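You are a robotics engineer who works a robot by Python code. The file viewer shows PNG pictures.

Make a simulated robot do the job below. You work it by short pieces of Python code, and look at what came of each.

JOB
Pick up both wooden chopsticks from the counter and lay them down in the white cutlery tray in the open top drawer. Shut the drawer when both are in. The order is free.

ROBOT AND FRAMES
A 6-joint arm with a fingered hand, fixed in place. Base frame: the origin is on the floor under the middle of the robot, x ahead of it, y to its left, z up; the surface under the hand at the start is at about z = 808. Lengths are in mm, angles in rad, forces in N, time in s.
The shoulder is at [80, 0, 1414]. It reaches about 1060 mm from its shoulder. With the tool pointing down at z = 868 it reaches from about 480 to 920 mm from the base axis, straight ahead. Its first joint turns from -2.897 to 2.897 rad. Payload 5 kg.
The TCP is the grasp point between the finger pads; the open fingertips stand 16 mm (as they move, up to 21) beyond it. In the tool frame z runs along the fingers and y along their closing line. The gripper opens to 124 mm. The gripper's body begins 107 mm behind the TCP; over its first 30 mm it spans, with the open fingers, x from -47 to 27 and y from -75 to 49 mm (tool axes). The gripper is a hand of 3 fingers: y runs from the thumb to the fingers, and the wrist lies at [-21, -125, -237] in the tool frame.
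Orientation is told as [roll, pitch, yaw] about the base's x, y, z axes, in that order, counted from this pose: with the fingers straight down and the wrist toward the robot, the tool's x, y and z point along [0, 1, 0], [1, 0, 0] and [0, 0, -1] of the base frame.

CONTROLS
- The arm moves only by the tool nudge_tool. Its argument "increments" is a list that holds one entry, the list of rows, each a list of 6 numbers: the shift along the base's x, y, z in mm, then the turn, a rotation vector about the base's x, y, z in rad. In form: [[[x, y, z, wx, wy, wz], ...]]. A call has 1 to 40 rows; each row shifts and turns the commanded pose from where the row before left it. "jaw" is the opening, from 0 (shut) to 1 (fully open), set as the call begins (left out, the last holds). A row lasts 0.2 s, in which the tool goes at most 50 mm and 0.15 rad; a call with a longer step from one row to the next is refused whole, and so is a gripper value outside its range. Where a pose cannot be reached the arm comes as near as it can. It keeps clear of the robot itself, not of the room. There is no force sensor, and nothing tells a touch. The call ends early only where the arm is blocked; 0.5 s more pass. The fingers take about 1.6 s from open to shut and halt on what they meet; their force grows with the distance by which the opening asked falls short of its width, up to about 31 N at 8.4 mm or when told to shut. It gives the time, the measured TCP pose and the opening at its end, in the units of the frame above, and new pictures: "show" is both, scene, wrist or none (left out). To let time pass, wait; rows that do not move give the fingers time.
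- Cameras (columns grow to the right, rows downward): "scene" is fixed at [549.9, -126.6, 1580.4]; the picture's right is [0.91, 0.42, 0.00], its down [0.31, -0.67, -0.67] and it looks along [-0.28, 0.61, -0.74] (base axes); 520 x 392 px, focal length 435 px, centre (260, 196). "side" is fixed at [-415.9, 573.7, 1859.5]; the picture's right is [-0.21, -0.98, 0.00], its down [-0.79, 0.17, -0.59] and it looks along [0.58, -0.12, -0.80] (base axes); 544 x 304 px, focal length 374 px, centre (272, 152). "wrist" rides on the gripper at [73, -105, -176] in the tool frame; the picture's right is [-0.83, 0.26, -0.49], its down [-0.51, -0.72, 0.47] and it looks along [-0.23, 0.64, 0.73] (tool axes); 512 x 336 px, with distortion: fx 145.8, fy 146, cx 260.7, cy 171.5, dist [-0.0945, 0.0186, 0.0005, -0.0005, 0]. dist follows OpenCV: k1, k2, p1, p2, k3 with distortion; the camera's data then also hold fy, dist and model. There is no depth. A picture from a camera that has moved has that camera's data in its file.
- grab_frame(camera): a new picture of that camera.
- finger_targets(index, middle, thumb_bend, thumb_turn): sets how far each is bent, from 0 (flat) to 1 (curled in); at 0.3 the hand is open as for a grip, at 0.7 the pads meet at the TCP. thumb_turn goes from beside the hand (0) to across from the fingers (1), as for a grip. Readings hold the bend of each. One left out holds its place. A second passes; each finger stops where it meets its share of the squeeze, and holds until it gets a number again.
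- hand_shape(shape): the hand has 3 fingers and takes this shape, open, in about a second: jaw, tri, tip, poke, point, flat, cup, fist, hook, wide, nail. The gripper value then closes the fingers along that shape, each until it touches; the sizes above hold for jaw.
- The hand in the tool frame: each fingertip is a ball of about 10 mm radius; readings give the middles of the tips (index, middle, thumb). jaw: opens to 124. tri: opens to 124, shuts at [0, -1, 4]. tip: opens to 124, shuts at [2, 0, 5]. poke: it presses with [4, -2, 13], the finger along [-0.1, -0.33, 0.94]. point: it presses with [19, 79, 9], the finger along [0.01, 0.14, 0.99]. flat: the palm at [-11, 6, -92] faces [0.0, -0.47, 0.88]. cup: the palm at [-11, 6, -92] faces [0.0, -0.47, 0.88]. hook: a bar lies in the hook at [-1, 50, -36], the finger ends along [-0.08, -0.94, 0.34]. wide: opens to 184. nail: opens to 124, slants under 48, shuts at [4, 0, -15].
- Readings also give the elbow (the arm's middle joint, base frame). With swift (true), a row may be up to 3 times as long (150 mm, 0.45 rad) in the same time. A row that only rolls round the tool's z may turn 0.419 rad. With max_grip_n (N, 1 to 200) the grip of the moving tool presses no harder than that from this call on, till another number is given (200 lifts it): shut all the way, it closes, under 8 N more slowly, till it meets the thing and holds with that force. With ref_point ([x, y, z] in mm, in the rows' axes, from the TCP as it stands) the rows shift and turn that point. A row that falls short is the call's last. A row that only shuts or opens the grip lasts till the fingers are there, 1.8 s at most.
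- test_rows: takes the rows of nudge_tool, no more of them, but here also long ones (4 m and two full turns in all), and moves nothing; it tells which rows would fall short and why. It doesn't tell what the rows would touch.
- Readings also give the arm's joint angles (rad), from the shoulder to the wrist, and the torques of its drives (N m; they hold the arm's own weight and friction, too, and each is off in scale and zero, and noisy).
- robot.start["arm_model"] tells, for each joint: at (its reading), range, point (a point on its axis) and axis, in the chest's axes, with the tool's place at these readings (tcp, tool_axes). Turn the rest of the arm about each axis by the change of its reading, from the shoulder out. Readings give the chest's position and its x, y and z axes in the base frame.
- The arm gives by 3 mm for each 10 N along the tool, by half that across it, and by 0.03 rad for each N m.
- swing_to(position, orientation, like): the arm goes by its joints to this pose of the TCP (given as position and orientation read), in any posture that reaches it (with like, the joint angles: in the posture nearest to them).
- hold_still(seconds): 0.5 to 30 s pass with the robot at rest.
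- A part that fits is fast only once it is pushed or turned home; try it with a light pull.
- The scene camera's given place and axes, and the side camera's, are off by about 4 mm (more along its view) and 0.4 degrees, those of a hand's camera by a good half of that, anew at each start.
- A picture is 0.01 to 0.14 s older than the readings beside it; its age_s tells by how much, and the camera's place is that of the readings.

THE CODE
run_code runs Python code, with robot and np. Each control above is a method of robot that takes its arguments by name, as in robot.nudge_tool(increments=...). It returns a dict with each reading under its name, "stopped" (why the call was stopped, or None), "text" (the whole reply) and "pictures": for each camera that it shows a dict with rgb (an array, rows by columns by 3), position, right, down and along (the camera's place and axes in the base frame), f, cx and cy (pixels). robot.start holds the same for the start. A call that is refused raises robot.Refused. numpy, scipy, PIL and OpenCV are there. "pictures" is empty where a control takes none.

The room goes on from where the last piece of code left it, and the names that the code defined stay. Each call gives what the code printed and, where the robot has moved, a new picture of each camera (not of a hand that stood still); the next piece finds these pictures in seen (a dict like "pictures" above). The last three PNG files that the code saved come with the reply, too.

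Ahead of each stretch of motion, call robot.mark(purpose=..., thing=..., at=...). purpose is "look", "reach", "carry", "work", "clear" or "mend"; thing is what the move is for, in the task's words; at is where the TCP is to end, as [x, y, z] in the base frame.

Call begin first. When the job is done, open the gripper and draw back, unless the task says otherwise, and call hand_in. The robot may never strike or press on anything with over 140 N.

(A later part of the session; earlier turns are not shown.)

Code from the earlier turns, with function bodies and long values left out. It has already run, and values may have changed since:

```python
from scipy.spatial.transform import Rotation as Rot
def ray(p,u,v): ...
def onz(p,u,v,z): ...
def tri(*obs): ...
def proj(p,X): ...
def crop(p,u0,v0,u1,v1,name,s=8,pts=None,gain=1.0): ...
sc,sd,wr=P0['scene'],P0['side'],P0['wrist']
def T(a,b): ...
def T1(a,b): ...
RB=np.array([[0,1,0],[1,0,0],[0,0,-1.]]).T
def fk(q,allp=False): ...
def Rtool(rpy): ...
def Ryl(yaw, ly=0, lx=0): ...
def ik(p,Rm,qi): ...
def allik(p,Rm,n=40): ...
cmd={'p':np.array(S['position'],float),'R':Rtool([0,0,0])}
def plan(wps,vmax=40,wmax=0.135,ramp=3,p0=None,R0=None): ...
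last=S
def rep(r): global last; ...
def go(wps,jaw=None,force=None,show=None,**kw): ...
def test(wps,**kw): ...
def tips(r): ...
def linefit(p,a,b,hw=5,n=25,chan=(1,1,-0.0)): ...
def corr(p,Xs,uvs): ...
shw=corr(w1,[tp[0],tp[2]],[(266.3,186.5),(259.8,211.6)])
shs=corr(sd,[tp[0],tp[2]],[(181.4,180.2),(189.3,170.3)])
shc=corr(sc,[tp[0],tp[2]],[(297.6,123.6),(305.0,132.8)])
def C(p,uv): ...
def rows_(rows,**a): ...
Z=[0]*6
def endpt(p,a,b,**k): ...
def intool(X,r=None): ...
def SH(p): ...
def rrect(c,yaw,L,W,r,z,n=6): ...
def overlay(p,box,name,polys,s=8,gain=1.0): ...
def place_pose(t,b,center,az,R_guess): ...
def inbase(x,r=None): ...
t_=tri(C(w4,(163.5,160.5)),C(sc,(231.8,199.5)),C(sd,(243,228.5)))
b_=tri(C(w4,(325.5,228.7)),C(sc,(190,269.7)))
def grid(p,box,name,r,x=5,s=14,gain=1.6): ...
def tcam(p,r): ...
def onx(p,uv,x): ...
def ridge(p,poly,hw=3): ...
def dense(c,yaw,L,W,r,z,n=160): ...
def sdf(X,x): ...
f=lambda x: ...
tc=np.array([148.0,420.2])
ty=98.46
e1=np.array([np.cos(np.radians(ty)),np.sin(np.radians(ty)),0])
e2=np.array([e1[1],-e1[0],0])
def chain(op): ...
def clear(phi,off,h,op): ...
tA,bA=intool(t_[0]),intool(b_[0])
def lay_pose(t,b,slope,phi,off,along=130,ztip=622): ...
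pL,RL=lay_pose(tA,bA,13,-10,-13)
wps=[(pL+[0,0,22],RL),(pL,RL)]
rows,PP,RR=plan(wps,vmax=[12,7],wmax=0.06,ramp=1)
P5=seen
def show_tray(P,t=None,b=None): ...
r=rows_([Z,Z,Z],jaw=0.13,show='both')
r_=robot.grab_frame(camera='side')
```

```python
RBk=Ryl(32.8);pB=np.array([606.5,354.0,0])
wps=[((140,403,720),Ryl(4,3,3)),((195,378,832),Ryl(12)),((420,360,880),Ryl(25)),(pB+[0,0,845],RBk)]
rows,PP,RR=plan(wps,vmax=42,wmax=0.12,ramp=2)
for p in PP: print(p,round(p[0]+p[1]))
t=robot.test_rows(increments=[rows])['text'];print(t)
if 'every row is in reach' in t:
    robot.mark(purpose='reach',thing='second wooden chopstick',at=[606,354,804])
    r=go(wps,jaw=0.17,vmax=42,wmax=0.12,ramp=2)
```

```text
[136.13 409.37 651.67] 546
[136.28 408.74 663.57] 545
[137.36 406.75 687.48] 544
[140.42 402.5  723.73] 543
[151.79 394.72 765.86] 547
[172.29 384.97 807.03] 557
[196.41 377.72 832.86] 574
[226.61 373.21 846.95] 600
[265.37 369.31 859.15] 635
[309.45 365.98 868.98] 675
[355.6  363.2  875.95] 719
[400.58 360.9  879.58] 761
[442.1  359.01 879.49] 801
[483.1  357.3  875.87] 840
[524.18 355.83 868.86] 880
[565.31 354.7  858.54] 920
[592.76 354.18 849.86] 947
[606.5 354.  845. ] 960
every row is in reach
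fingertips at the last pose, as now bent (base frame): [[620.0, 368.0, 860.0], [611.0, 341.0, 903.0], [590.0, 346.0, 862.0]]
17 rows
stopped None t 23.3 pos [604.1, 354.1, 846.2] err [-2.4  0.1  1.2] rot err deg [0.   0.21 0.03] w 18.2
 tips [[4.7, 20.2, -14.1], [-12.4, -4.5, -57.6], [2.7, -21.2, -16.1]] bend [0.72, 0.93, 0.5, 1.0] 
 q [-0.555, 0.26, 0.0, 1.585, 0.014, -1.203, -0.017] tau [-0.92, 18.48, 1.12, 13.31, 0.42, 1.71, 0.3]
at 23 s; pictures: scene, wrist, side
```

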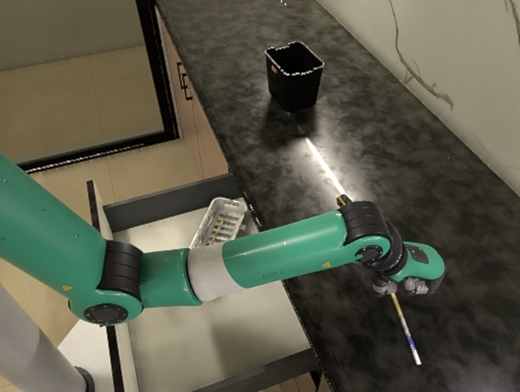

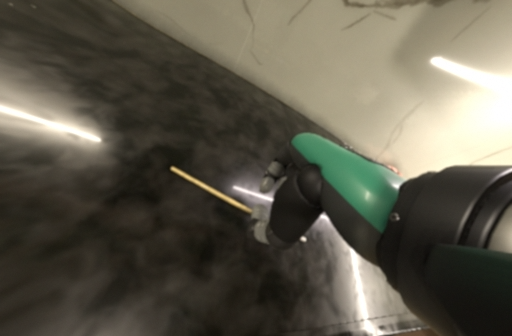

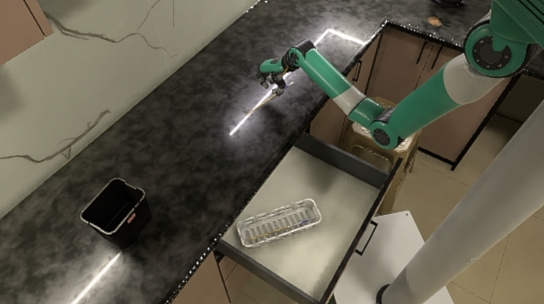

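```python
P6=seen;w6=P6['wrist'];tp=tips(last);mid=(tp[0]+tp[2])/2;print(mid,w6['position'],w6['age_s'])
L,ws=linefit(w6,(174,170),(246,208.5))
n=np.array([np.cos(np.radians(32.8)),np.sin(np.radians(32.8)),0]);ax=np.array([-n[1],n[0],0])
X=np.array([onz(*C(w6,uv),811) for uv in L]);c=X.mean(0);d=np.linalg.svd(X-c)[2][0];print(c,np.degrees(np.arctan2(d[1],d[0])),X[0],X[-1])
et=endpt(w6,(171,168),(200,183));Xt=onz(*C(w6,et+[1.2,.6]),810);print('tip',Xt,'along',(Xt-mid)@ax)
q=c+d*((mid-c)@ax)/(d@ax);print('lat off wrist',(q-mid)@n, 'lat abs',q@n,'cmd pinch',(cmd['p']+cmd['R']@np.array([3.7,-.5,-15]))@n)
for a in [(374.2,243.5),(419,364.3)]: X_=onz(*C(sc,a),811);print('scene',X_,X_@n)
for a in [(246,115.3),(293.3,82)]: X_=onz(*C(sd,a),811);print('side',X_,X_@n)
crop(w6,155,140,325,260,'a.png',7,pts=[proj(w6,t)+shw for t in tp])
crop(P6['scene'],360,255,450,375,'b.png',8,pts=[proj(sc,t)+shc for t in tp],gain=1.4)
crop(P6['side'],235,60,310,125,'c.png',12,pts=[proj(sd,t)+shs for t in tp],gain=1.2)
```

```text
[601.73 356.94 861.31] [ 479.   359.5 1021.5] 0.013
[565.68 412.61 811.  ] -57.652145332015365 [533.53 463.32 811.  ] [599.89 359.01 811.  ]
tip [532.06 466.64 810.  ] along 129.9480279055719
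lat off wrist -0.6627813382982698 lat abs 698.4857531011066 cmd pinch 701.0683514602224
scene [534.89 471.33 811.  ] 704.9336648839687
scene [676.01 250.58 811.  ] 703.9709281582731
side [530.93 466.06 811.  ] 698.7467413271139
side [670.12 247.7  811.  ] 697.4585509345326
at 23 s; pictures: a.png, b.png, c.png
```

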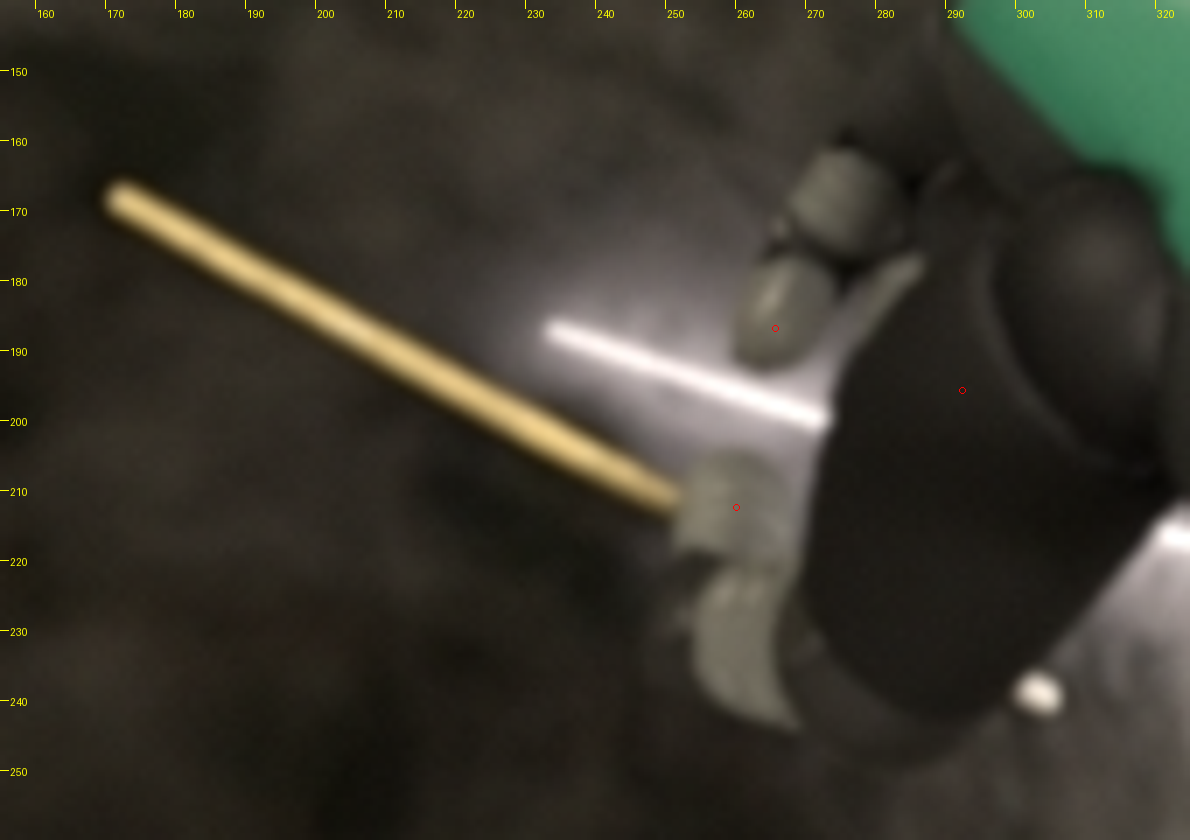

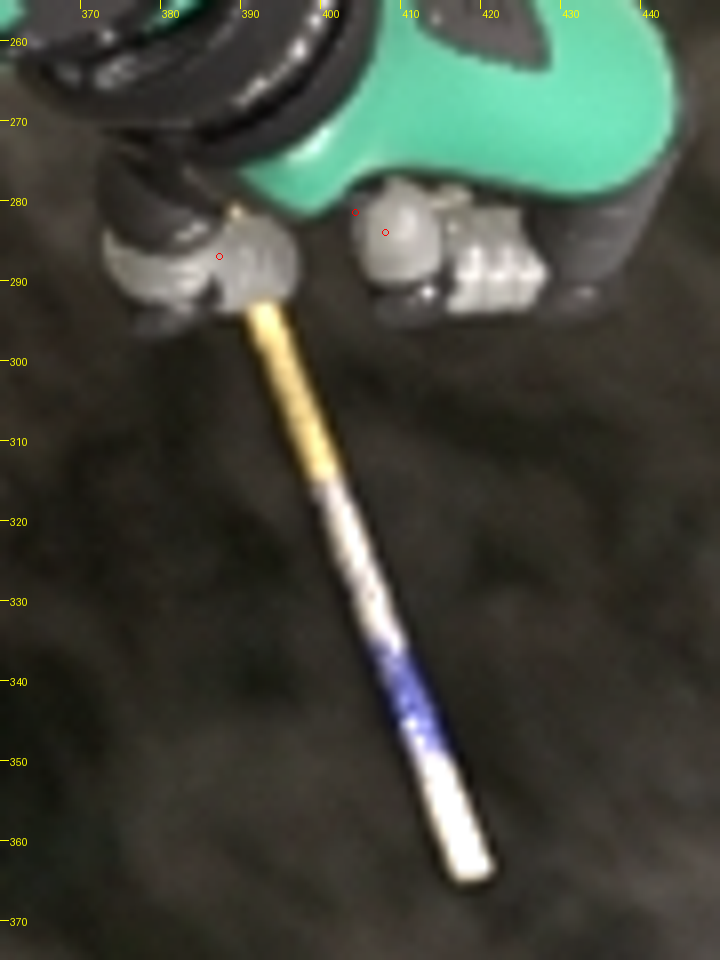

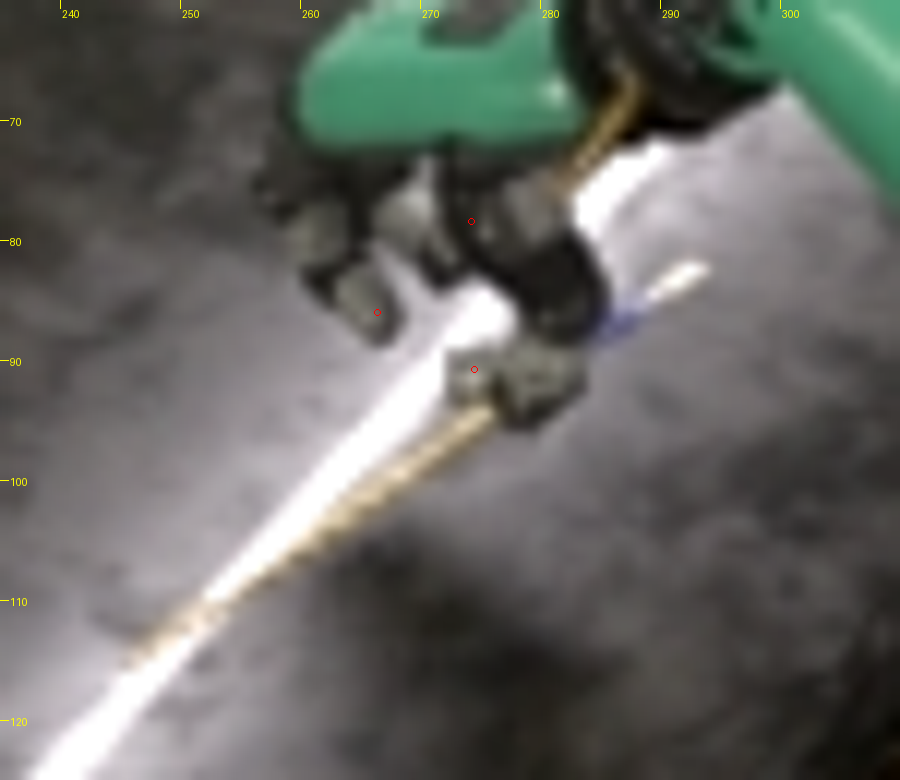

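```python
pB2=pB-2.3*n-1.0*ax
r=go([(pB2+[0,0,812],RBk),(pB2+[0,0,801.5],RBk)],vmax=[18,5],ramp=1,show='wrist')
w2=r['pictures']['wrist'];tp=tips(last)
crop(w2,220,150,325,255,'a.png',8,pts=[proj(w2,t)+shw for t in tp],gain=1.3)
```

```text
5 rows
stopped None t 24.8 pos [605.3, 350.8, 803.3] err [ 0.19 -1.11  1.8 ] rot err deg [0.27 0.11 0.09] w 20.3
 tips [[4.7, 20.2, -14.1], [-12.4, -4.5, -57.6], [2.6, -21.9, -15.9]] bend [0.72, 0.93, 0.5, 1.0] 
 q [-0.55, 0.243, 0.0, 1.492, 0.017, -1.089, -0.024] tau [-0.38, 16.62, 0.69, 12.64, 0.59, 1.59, 0.34]
at 25 s; pictures: scene, wrist, side, a.png
```

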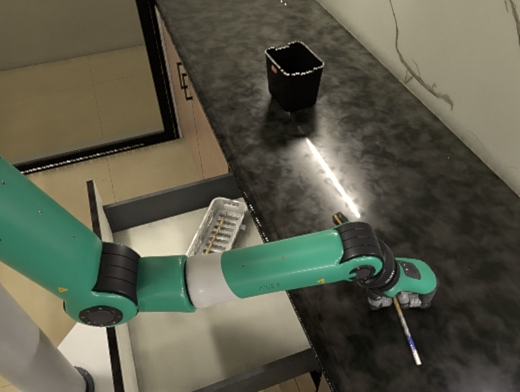

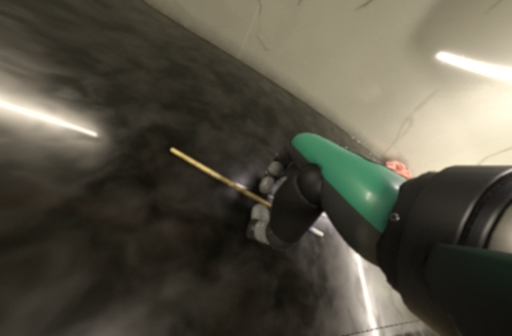

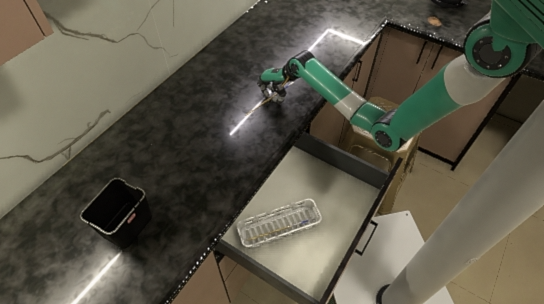

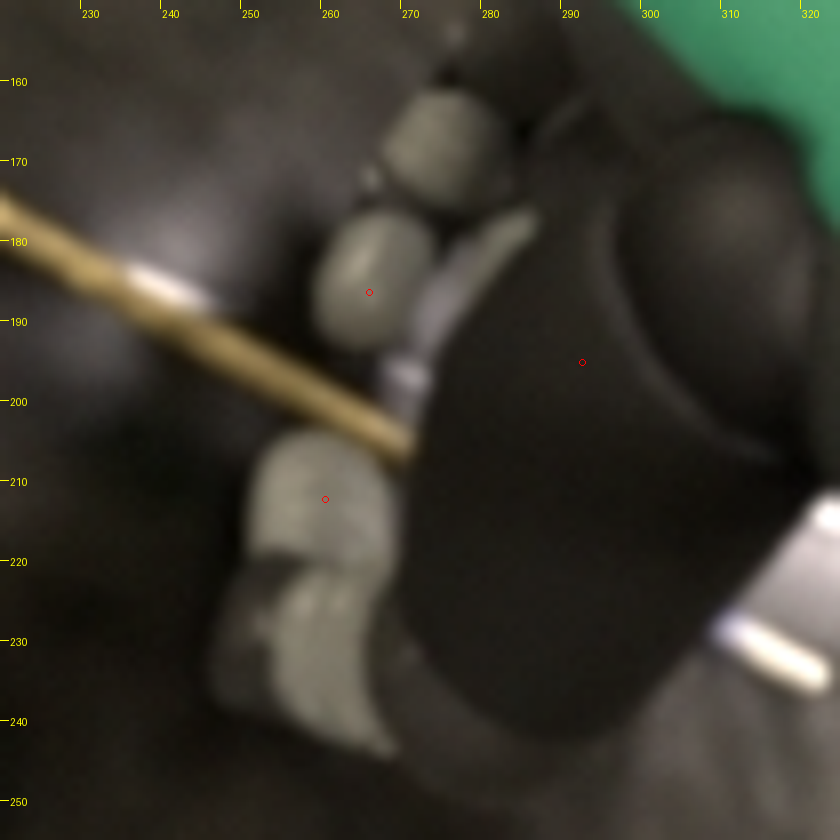

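```python
r=rows_([[0,0,-0.5,0,0,0],Z,Z,Z,Z],jaw=0,max_grip_n=5)
robot.mark(purpose='carry',thing='second wooden chopstick',at=[160,415,652])
r=rows_([[0,0,8,0,0,0]]*6,show='wrist')
w2=r['pictures']['wrist'];tp=tips(last)
crop(w2,155,130,335,255,'a.png',7,pts=[proj(w2,t)+shw for t in tp],gain=1.3)
```

```text
stopped None t 27.1 pos [605.6, 350.8, 803.0] err [ 0.49 -1.11  2.  ] rot err deg [ 0.27  0.11 -0.03] w 0.0
 tips [[7.1, 7.9, -13.1], [-12.6, -5.2, -66.9], [2.4, -12.4, -17.1]] bend [0.75, 0.99, 0.52, 1.0] 
 q [-0.55, 0.243, 0.0, 1.491, 0.017, -1.087, -0.024] tau [-0.85, 16.02, 1.06, 12.39, 0.52, 1.03, 0.11]
stopped None t 28.6 pos [605.4, 352.9, 849.1] err [0.29 0.99 0.1 ] rot err deg [0.18 0.05 0.09] w 0.0
 tips [[7.1, 7.9, -13.1], [-12.9, -4.0, -68.9], [2.4, -12.4, -17.1]] bend [0.75, 1.0, 0.52, 1.0] 
 q [-0.552, 0.251, 0.0, 1.606, 0.014, -1.211, -0.019] tau [-0.64, 18.62, 0.91, 13.05, 0.48, 1.53, 0.25]
at 29 s; pictures: scene, wrist, side, a.png
```

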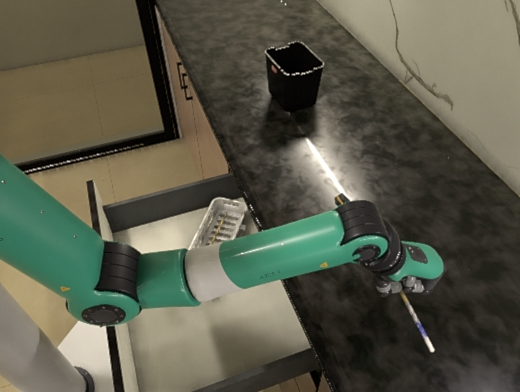

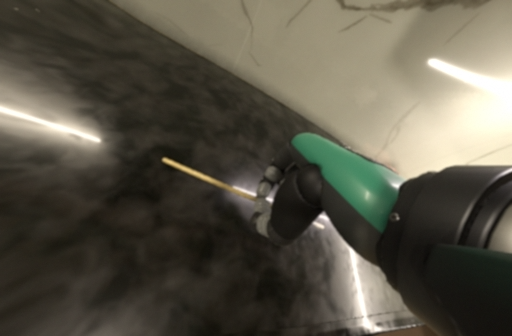

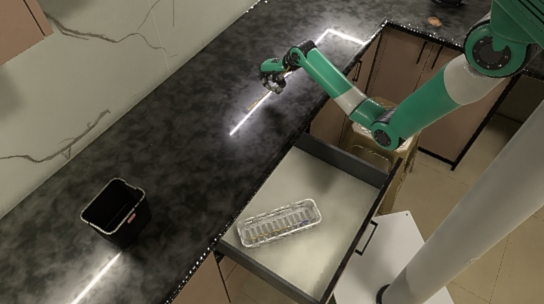

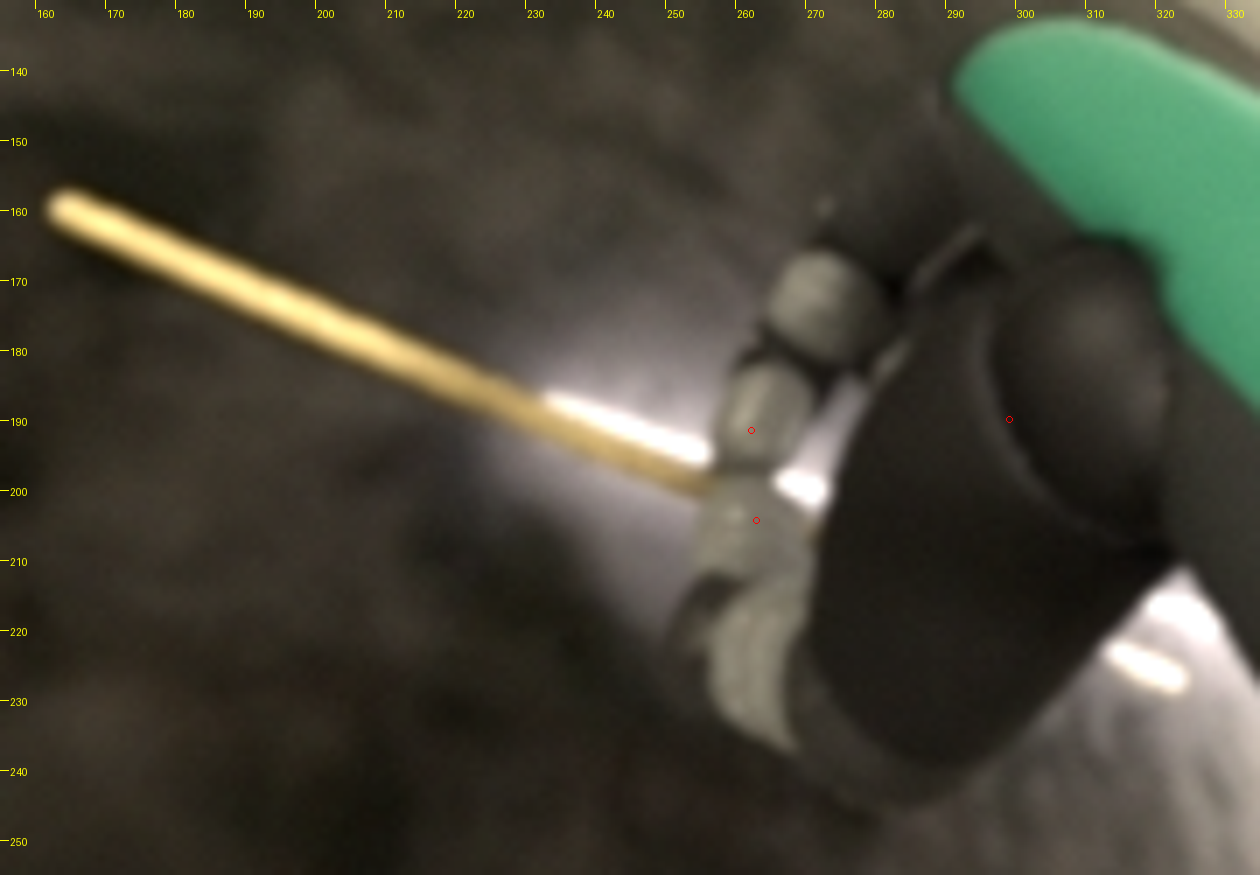

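```python
P7=seen;w7=P7['wrist']
eb=endpt(P7['scene'],(433,352),(425,335),hw=4);print(eb)
shc2=shc+[2.5,0]
b_=tri(C(w7,(324,227)),(sc,*(eb-shc2)));bB=intool(b_[0]);print(b_,bB)
o,d=ray(*C(w7,(162.7,159)))
ts=np.linspace(100,350,2501);Xs=o+ts[:,None]*d;dist=np.linalg.norm(Xs-b_[0],axis=1)
k=np.argmin(np.abs(dist-261));tB=intool(Xs[k]);print(tB, 'side proj',proj(sd,Xs[k])+shs)
crop(P7['side'],235,60,310,125,'c.png',12,pts=[proj(sd,Xs[k])+shs,proj(sd,b_[0])+shs],gain=1.2)
pL2,RL2=lay_pose(tB,bB,13,10,12);print(pL2,np.degrees(Rot.from_matrix(RL2@RB.T).as_euler('xyz')))
```

```text
[433.47 351.86]
(array([681.17, 255.43, 859.06]), [1.3, 1.3]) [-122.96   10.71  -10.32]
[136.12 -20.92  -9.95] side proj [248.9 109.3]
[166.69 416.73 643.95] [-11.85 -11.26   3.82]
at 29 s; pictures: c.png
```

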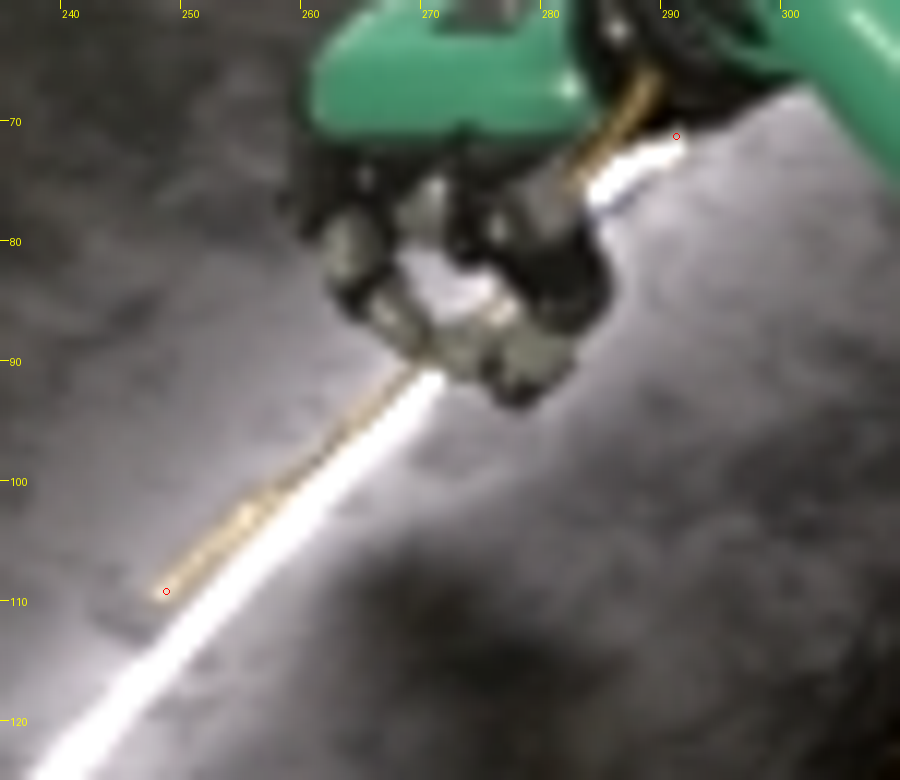

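```python
tB=np.array([139,-15.5,-1.]);bB=np.array([-121,10.5,-7.])
pL2,RL2=lay_pose(tB,bB,13,10,12);print(pL2,np.degrees(Rot.from_matrix(RL2@RB.T).as_euler('xyz')))
Rmid=Rot.from_rotvec(0.6*Rot.from_matrix(RL2@cmd['R'].T).as_rotvec()).as_matrix()@cmd['R']
wps=[((420,350,880),Ryl(22)),((215,355,850),Rmid),(pL2-42*e1+[0,0,130],RL2),(pL2+[0,0,52],RL2)]
rows,PP,RR=plan(wps,vmax=32,wmax=0.1)
ok=True
for p,Rm in zip(PP,RR):
    a,b=p+Rm@tB,p+Rm@bB;h=p+Rm@np.array([20,58,-37.]);print(p,' tip s,z',round(a[0]+a[1]),round(a[2]),' butt',round(b[0]+b[1]),round(b[2]),'knuckle',round(h[0]+h[1]),round(h[2]))
    for x in (a,b,h):
        if x[0]+x[1]>675 and 765<x[2]<830: ok=False
t=robot.test_rows(increments=[rows])['text'];print(t,ok)
if ok and 'every row is in reach' in t: r=go(wps,vmax=32,wmax=0.1)
```

```text
[163.19 415.3  649.68] [-10.85 -11.     5.07]
[605.11 351.91 849.  ]  tip s,z 977 850  butt 935 856 knuckle 1043 886
[597.32 351.71 851.43]  tip s,z 971 852  butt 926 858 knuckle 1035 888
[581.74 351.35 856.02]  tip s,z 958 857  butt 907 863 knuckle 1019 893
[558.36 350.91 862.22]  tip s,z 939 863  butt 880 869 knuckle 996 899
[527.18 350.48 869.15]  tip s,z 913 870  butt 843 876 knuckle 964 906
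[495.98 350.21 874.45]  tip s,z 888 875  butt 806 881 knuckle 933 911
[464.76 350.06 878.04]  tip s,z 863 879  butt 769 885 knuckle 902 915
[433.53 350.   879.82]  tip s,z 838 881  butt 733 887 knuckle 870 917
[401.82 350.04 879.75]  tip s,z 810 879  butt 697 888 knuckle 838 917
[368.08 350.28 878.13]  tip s,z 780 874  butt 661 889 knuckle 804 916
[333.42 350.76 875.06]  tip s,z 749 868  butt 624 889 knuckle 770 913
[299.31 351.47 870.63]  tip s,z 719 861  butt 587 887 knuckle 736 909
[267.18 352.41 864.9 ]  tip s,z 691 853  butt 553 883 knuckle 704 904
[238.49 353.6  857.95]  tip s,z 667 843  butt 523 879 knuckle 676 898
[214.67 355.02 849.86]  tip s,z 648 832  butt 498 873 knuckle 653 890
[193.2  359.29 830.8 ]  tip s,z 644 809  butt 469 857 knuckle 635 872
[175.6  367.24 800.47]  tip s,z 647 775  butt 449 830 knuckle 623 843
[168.24 376.8  771.59]  tip s,z 658 744  butt 443 803 knuckle 624 815
[165.15 389.72 744.16]  tip s,z 668 716  butt 453 775 knuckle 634 787
[163.71 401.76 723.12]  tip s,z 678 695  butt 464 754 knuckle 645 766
[163.25 410.65 708.87]  tip s,z 687 681  butt 472 740 knuckle 653 752
[163.19 415.3  701.68]  tip s,z 691 674  butt 477 733 knuckle 658 745
every row is in reach
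fingertips at the last pose, as now bent (base frame): [[169.0, 425.0, 716.0], [147.0, 414.0, 771.0], [149.0, 420.0, 716.0]] True
21 rows
stopped None t 33.3 pos [163.6, 415.1, 704.0] err [ 0.41 -0.2   2.32] rot err deg [-0.07 -0.18 -0.16] w 0.0
 tips [[5.9, 7.7, -14.5], [-12.9, -4.0, -68.9], [4.6, -11.5, -15.4]] bend [0.75, 1.0, 0.53, 1.0] 
 q [-1.772, 0.084, 0.0, 1.346, -0.815, -1.71, 1.637] tau [0.33, 12.06, 0.95, 12.02, -1.3, -0.03, 0.31]
at 33 s; pictures: scene, wrist, side
```

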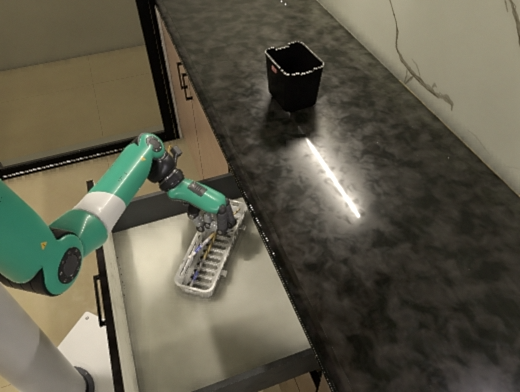

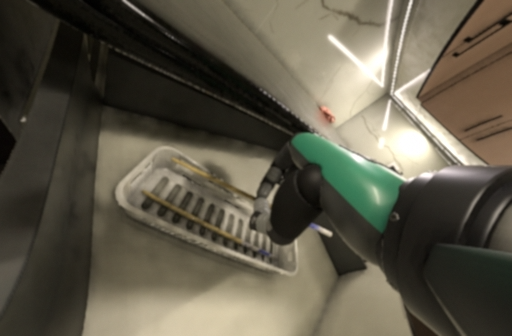

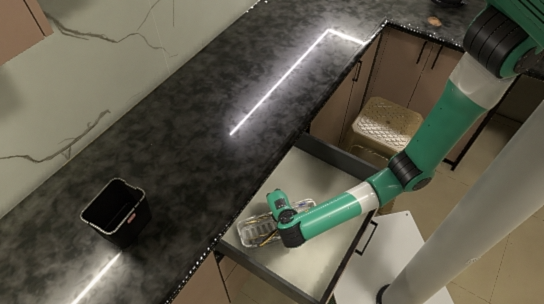

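```python
P8=seen
pol=[(rrect(tc,ty,289,96.5,17,660),'red'),(rrect(tc,ty,270,76,14,619),'cyan'),(np.linspace(inbase(tB),inbase(bB),10),'lime')]
overlay(P8['wrist'],(110,130,345,285),'a.png',pol,6,gain=1.2)
overlay(P8['scene'],(160,185,265,310),'b.png',pol[2:],9);overlay(P8['side'],(225,175,335,260),'c.png',pol[2:],10)
```

```text
at 33 s; pictures: a.png, b.png, c.png
```

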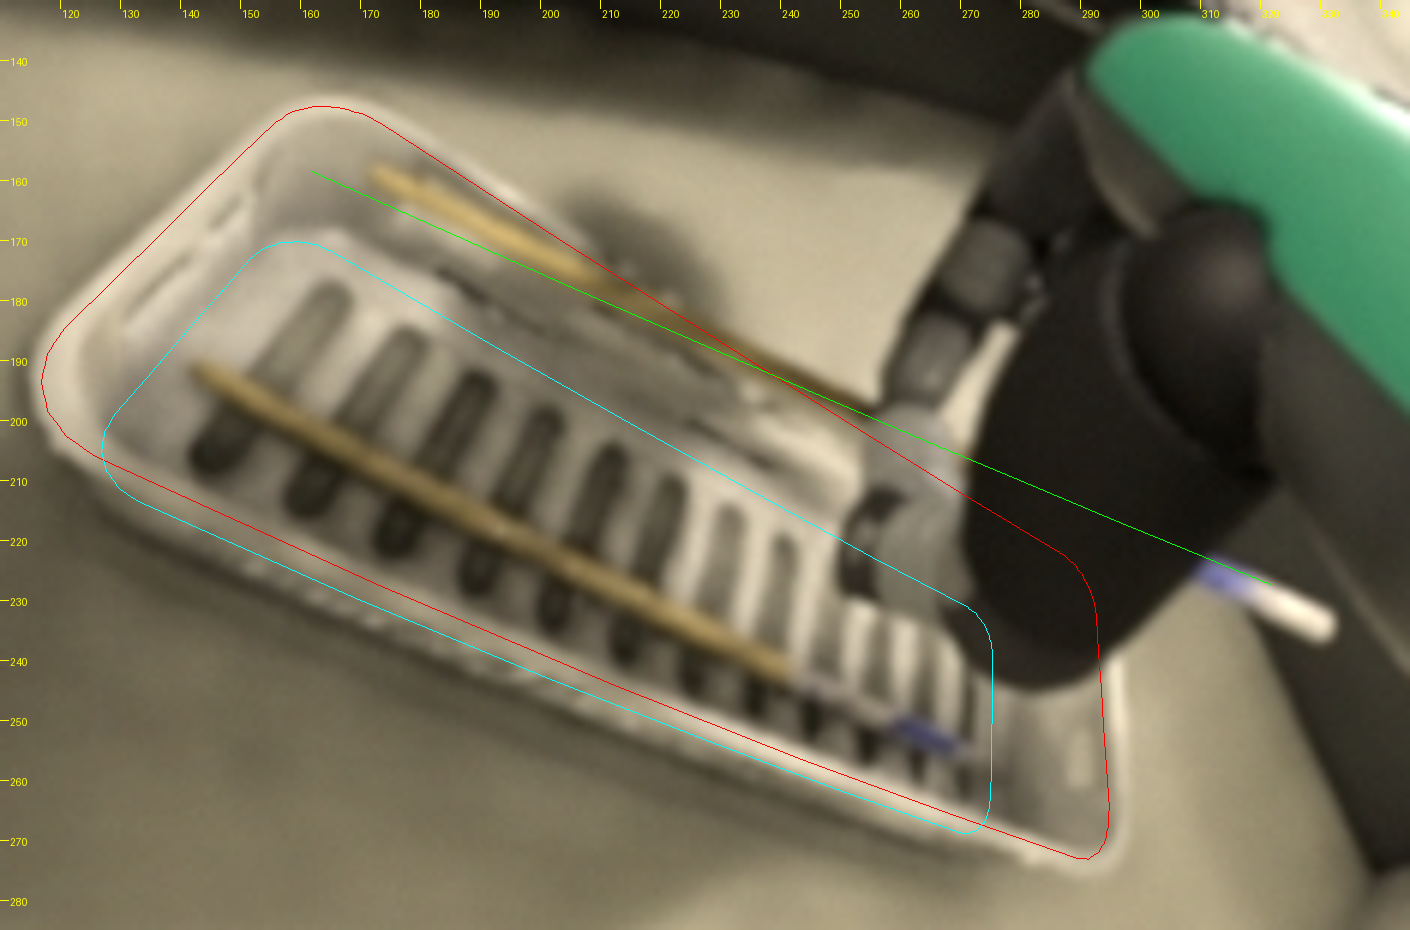

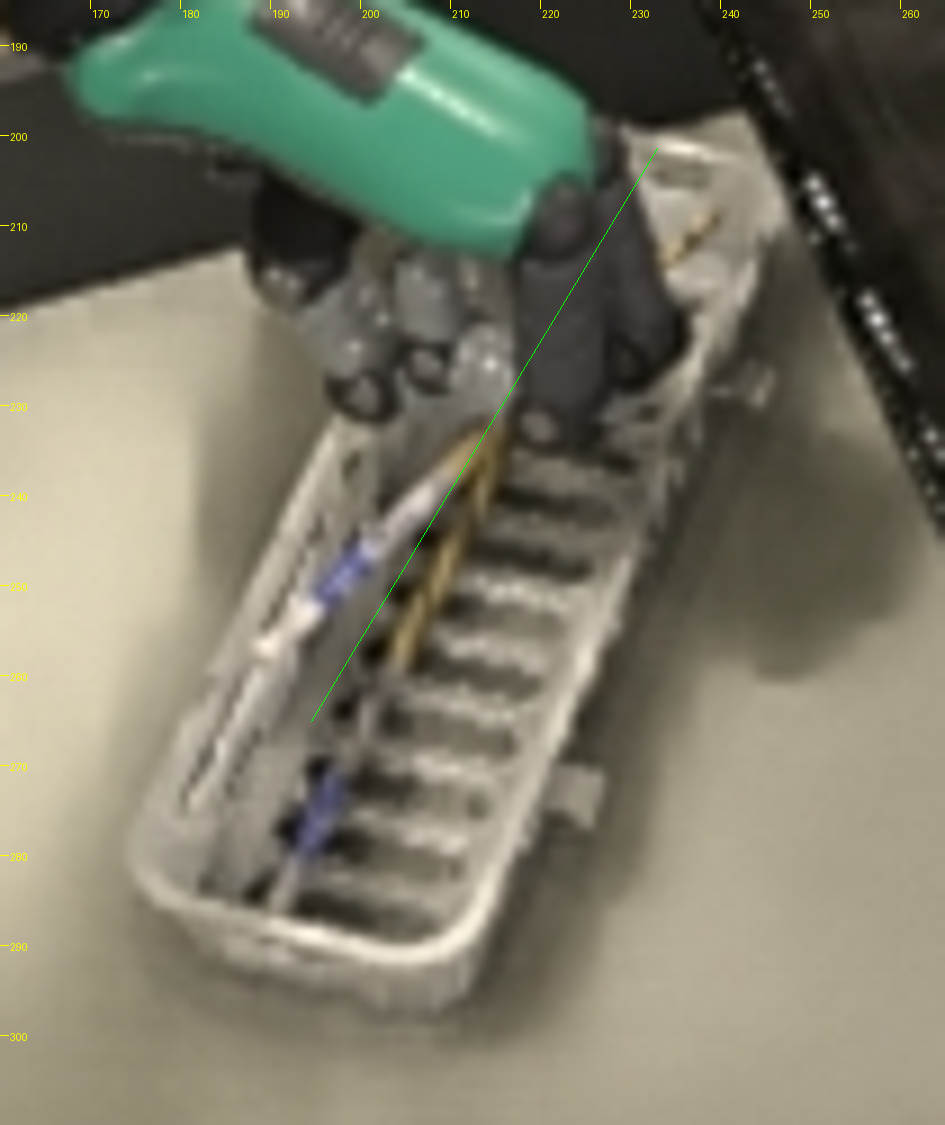

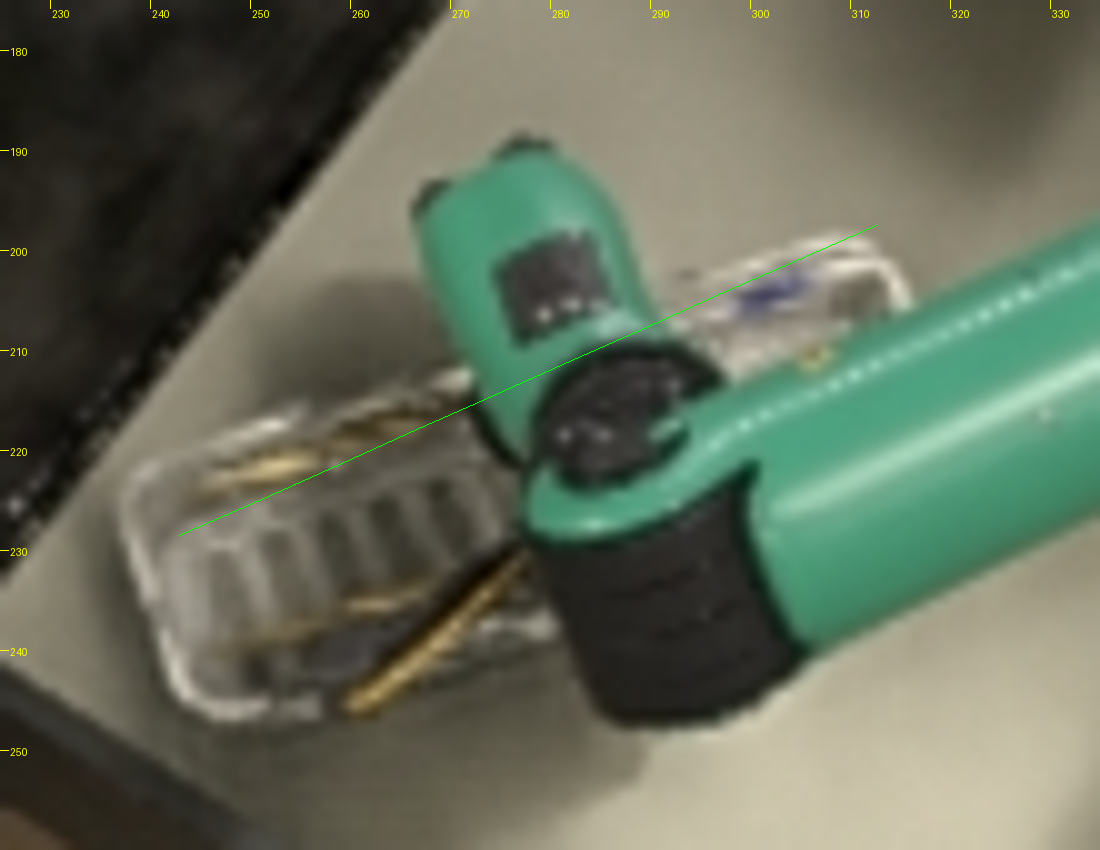

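```python
w8=P8['wrist']
t_=tri(C(w8,(172,158.7)),C(sc,(239.7,208.7)),C(sd,(245,224)));b_=tri(C(w8,(331.5,234.7)),C(sc,(188.5,257.7)))
print(t_,b_,np.linalg.norm(t_[0]-b_[0]))
tB,bB=intool(t_[0]),intool(b_[0]);print(tB,bB)
for X in (t_[0],b_[0]): a=X-np.r_[tc,0];print(a@e1,a@e2,a[2])
pL2,RL2=lay_pose(tB,bB,13,10,12);print(pL2,np.degrees(Rot.from_matrix(RL2@RB.T).as_euler('xyz')))
```

```text
(array([163.37, 543.62, 662.44]), [2.6, 1.5, 3.3]) (array([160.29, 301.02, 750.44]), [2.0, 2.0]) 258.08620385205955
[133.87   2.55  17.78] [-120.45   -3.85  -25.7 ]
119.81228324423468 33.36028497830958 662.4409129597803
-119.6944729566304 -5.380863289591091 750.4416276375075
[161.89 419.64 647.66] [-3.73 -9.41 12.13]
at 33 s; pictures: none, as the robot has not moved
```

```python
pL2,RL2=lay_pose(tB,bB,14.2,10,11,along=128)
a=pL2+RL2@np.array([5,0,-3])-np.r_[tc,0];print(pL2,a@e2,a[2],clear(10,a@e2,a[2],0),clear(10,a@e2,a[2],5))
wps=[(pL2+[0,0,28],RL2),(pL2,RL2)]
rows,PP,RR=plan(wps,vmax=[12,8],wmax=0.05,ramp=1)
for p,Rm in zip(PP,RR):
    a,b=p+Rm@tB-np.r_[tc,0],p+Rm@bB-np.r_[tc,0];print(p,' tip',round(a@e1),round(a@e2),round(a[2]),' butt',round(b@e1),round(b@e2),round(b[2]))
r=go(wps,vmax=[12,8],wmax=0.05,ramp=1,show='both')
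r_=robot.grab_frame(camera='side');P9={**r['pictures'],**r_['pictures']}
pol=[(rrect(tc,ty,289,96.5,17,660),'red'),(rrect(tc,ty,270,76,14,619),'cyan'),(np.linspace(inbase(tB),inbase(bB),10),'lime')]
overlay(P9['wrist'],(110,110,345,275),'a.png',pol,6,gain=1.2)
overlay(P9['scene'],(160,185,265,310),'b.png',pol[2:],9);overlay(P9['side'],(225,175,335,260),'c.png',pol[2:],10)
```

```text
[161.12 418.07 650.43] 11.892170487716209 652.9593462485568 5.207048529336209 2.0447883367912905
[163.19 415.3  701.68]  tip 120 33 660  butt -120 -5 748
[162.81 415.82 699.1 ]  tip 122 30 659  butt -120 -3 744
[162.09 416.78 693.69]  tip 124 24 657  butt -120 0 736
[161.51 417.55 687.93]  tip 126 19 654  butt -121 4 727
[161.17 418.   681.88]  tip 128 14 652  butt -122 9 718
[161.12 418.07 675.53]  tip 128 11 647  butt -122 11 710
[161.12 418.07 668.81]  tip 128 11 640  butt -122 11 704
[161.12 418.07 661.71]  tip 128 11 633  butt -122 11 697
[161.12 418.07 654.27]  tip 128 11 626  butt -122 11 689
[161.12 418.07 650.43]  tip 128 11 622  butt -122 11 685
9 rows
stopped None t 35.4 pos [162.1, 417.5, 650.9] err [ 0.98 -0.57  0.47] rot err deg [0.   0.05 0.1 ] w 0.0
 tips [[5.9, 7.7, -14.5], [-12.9, -4.0, -68.9], [4.6, -11.5, -15.4]] bend [0.75, 1.0, 0.53, 1.0] 
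 q [-1.77, 0.009, 0.0, 1.302, -0.817, -1.447, 1.695] tau [-0.16, 10.59, 1.06, 11.52, -1.24, 0.05, 0.21]
at 35 s; pictures: scene, wrist, side, a.png, b.png, c.png
```

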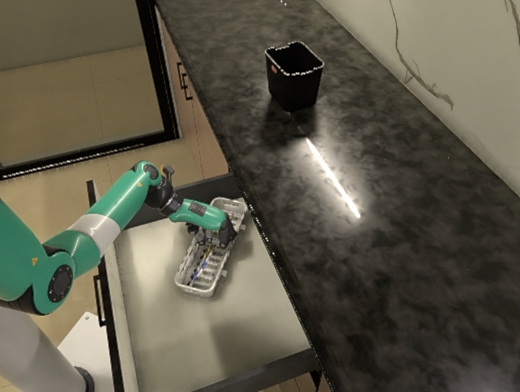

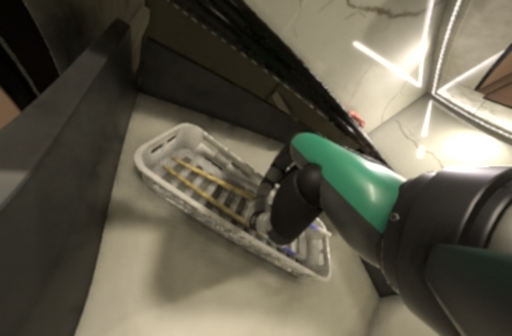

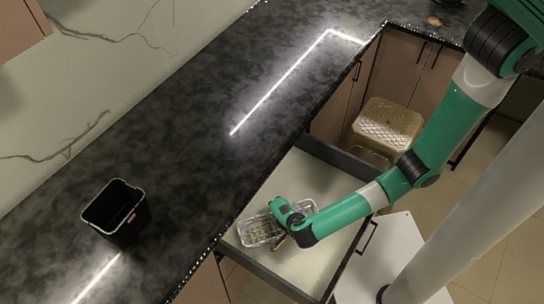

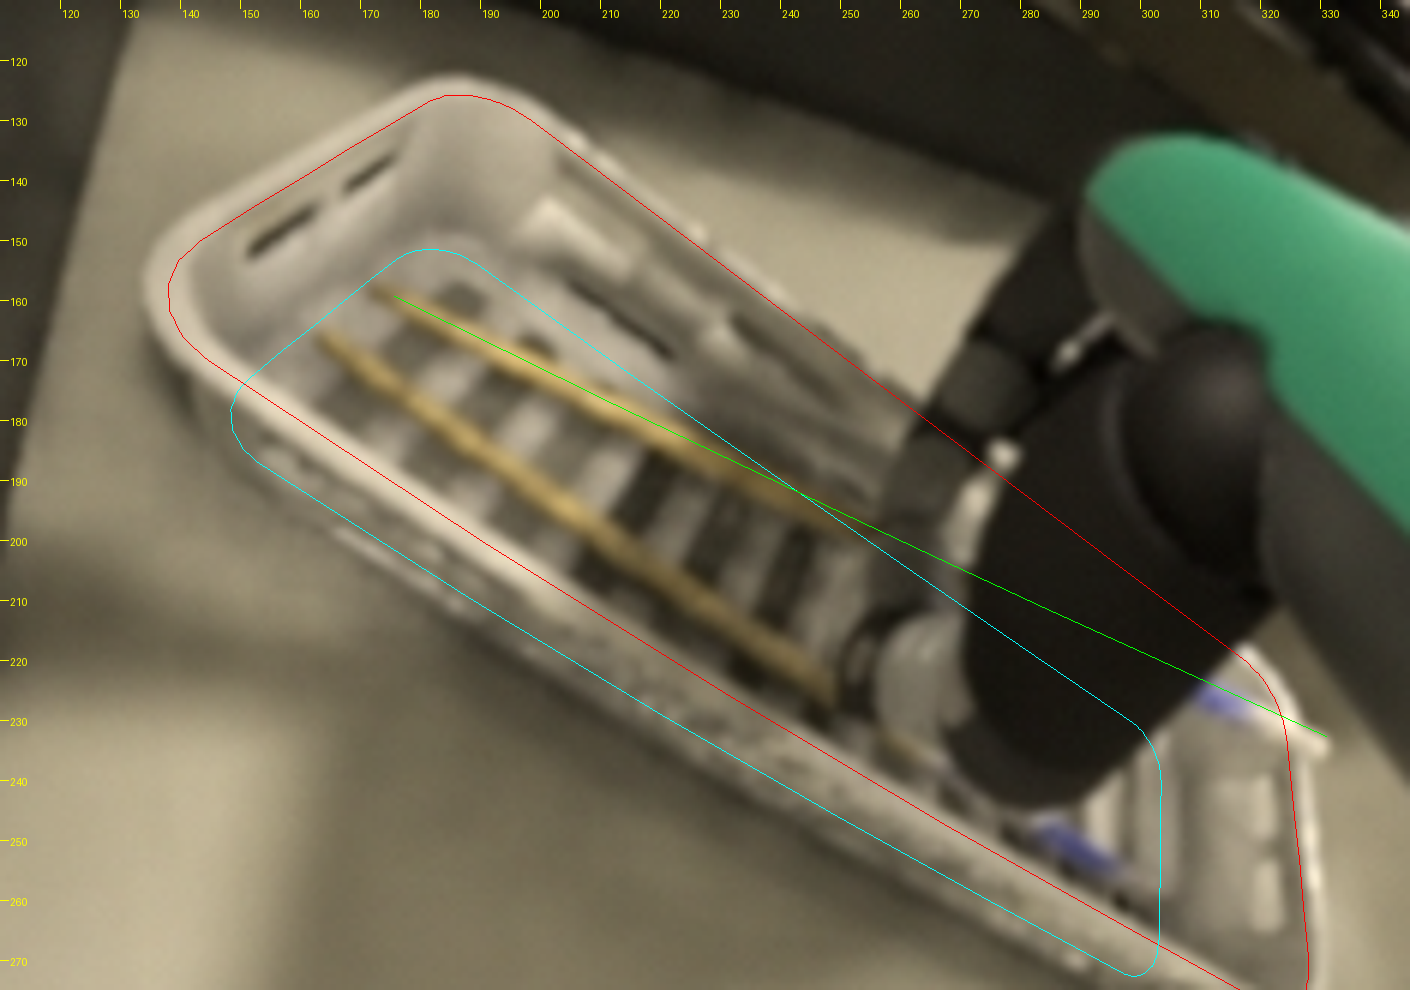

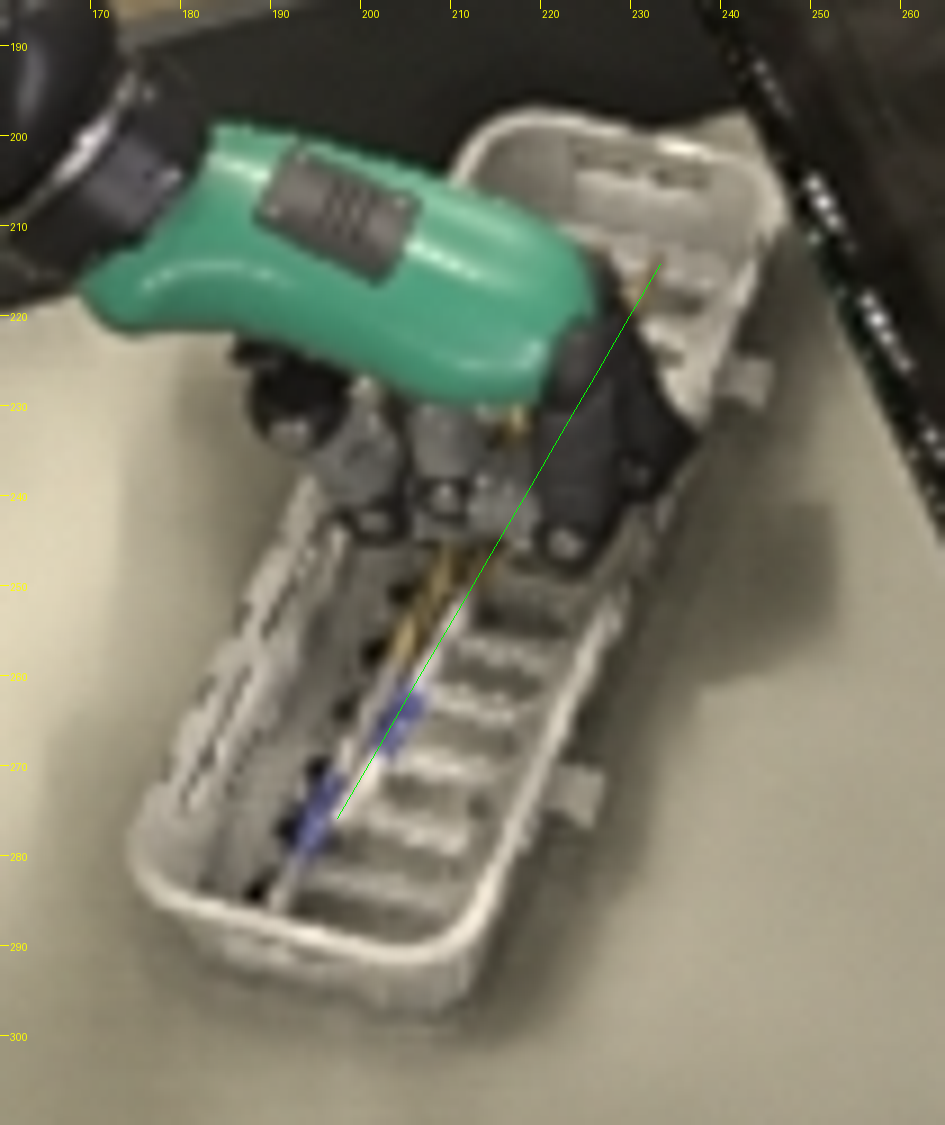

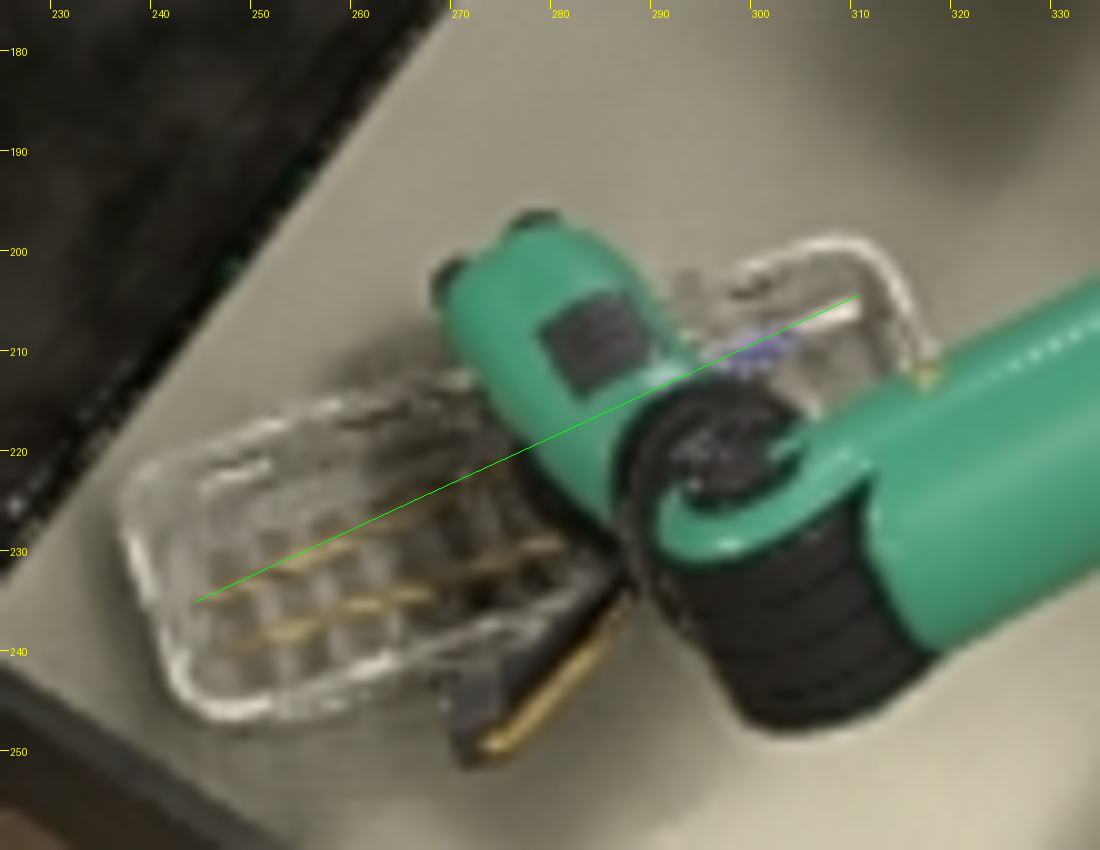

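```python
robot.mark(purpose='clear',thing='second wooden chopstick',at=[160,405,720])
r=rows_([Z,Z,Z],jaw=0.13,show='both')
r_=robot.grab_frame(camera='side')
P10={**r['pictures'],**r_['pictures']}
crop(P10['wrist'],110,110,345,290,'a.png',5,gain=1.2);crop(P10['scene'],160,185,265,310,'b.png',8);crop(P10['side'],225,175,335,260,'c.png',9)
```

```text
stopped None t 37.2 pos [160.8, 418.3, 650.9] err [-0.32  0.23  0.47] rot err deg [-0.01  0.11  0.1 ] w 16.2
 tips [[4.6, 18.2, -13.5], [-13.9, -4.2, -57.2], [2.5, -19.2, -17.2]] bend [0.73, 0.93, 0.5, 1.0] 
 q [-1.768, 0.009, 0.0, 1.306, -0.817, -1.449, 1.693] tau [-0.3, 9.62, 1.55, 10.7, -0.89, 0.04, 0.16]
at 37 s; pictures: scene, wrist, side, a.png, b.png, c.png
```

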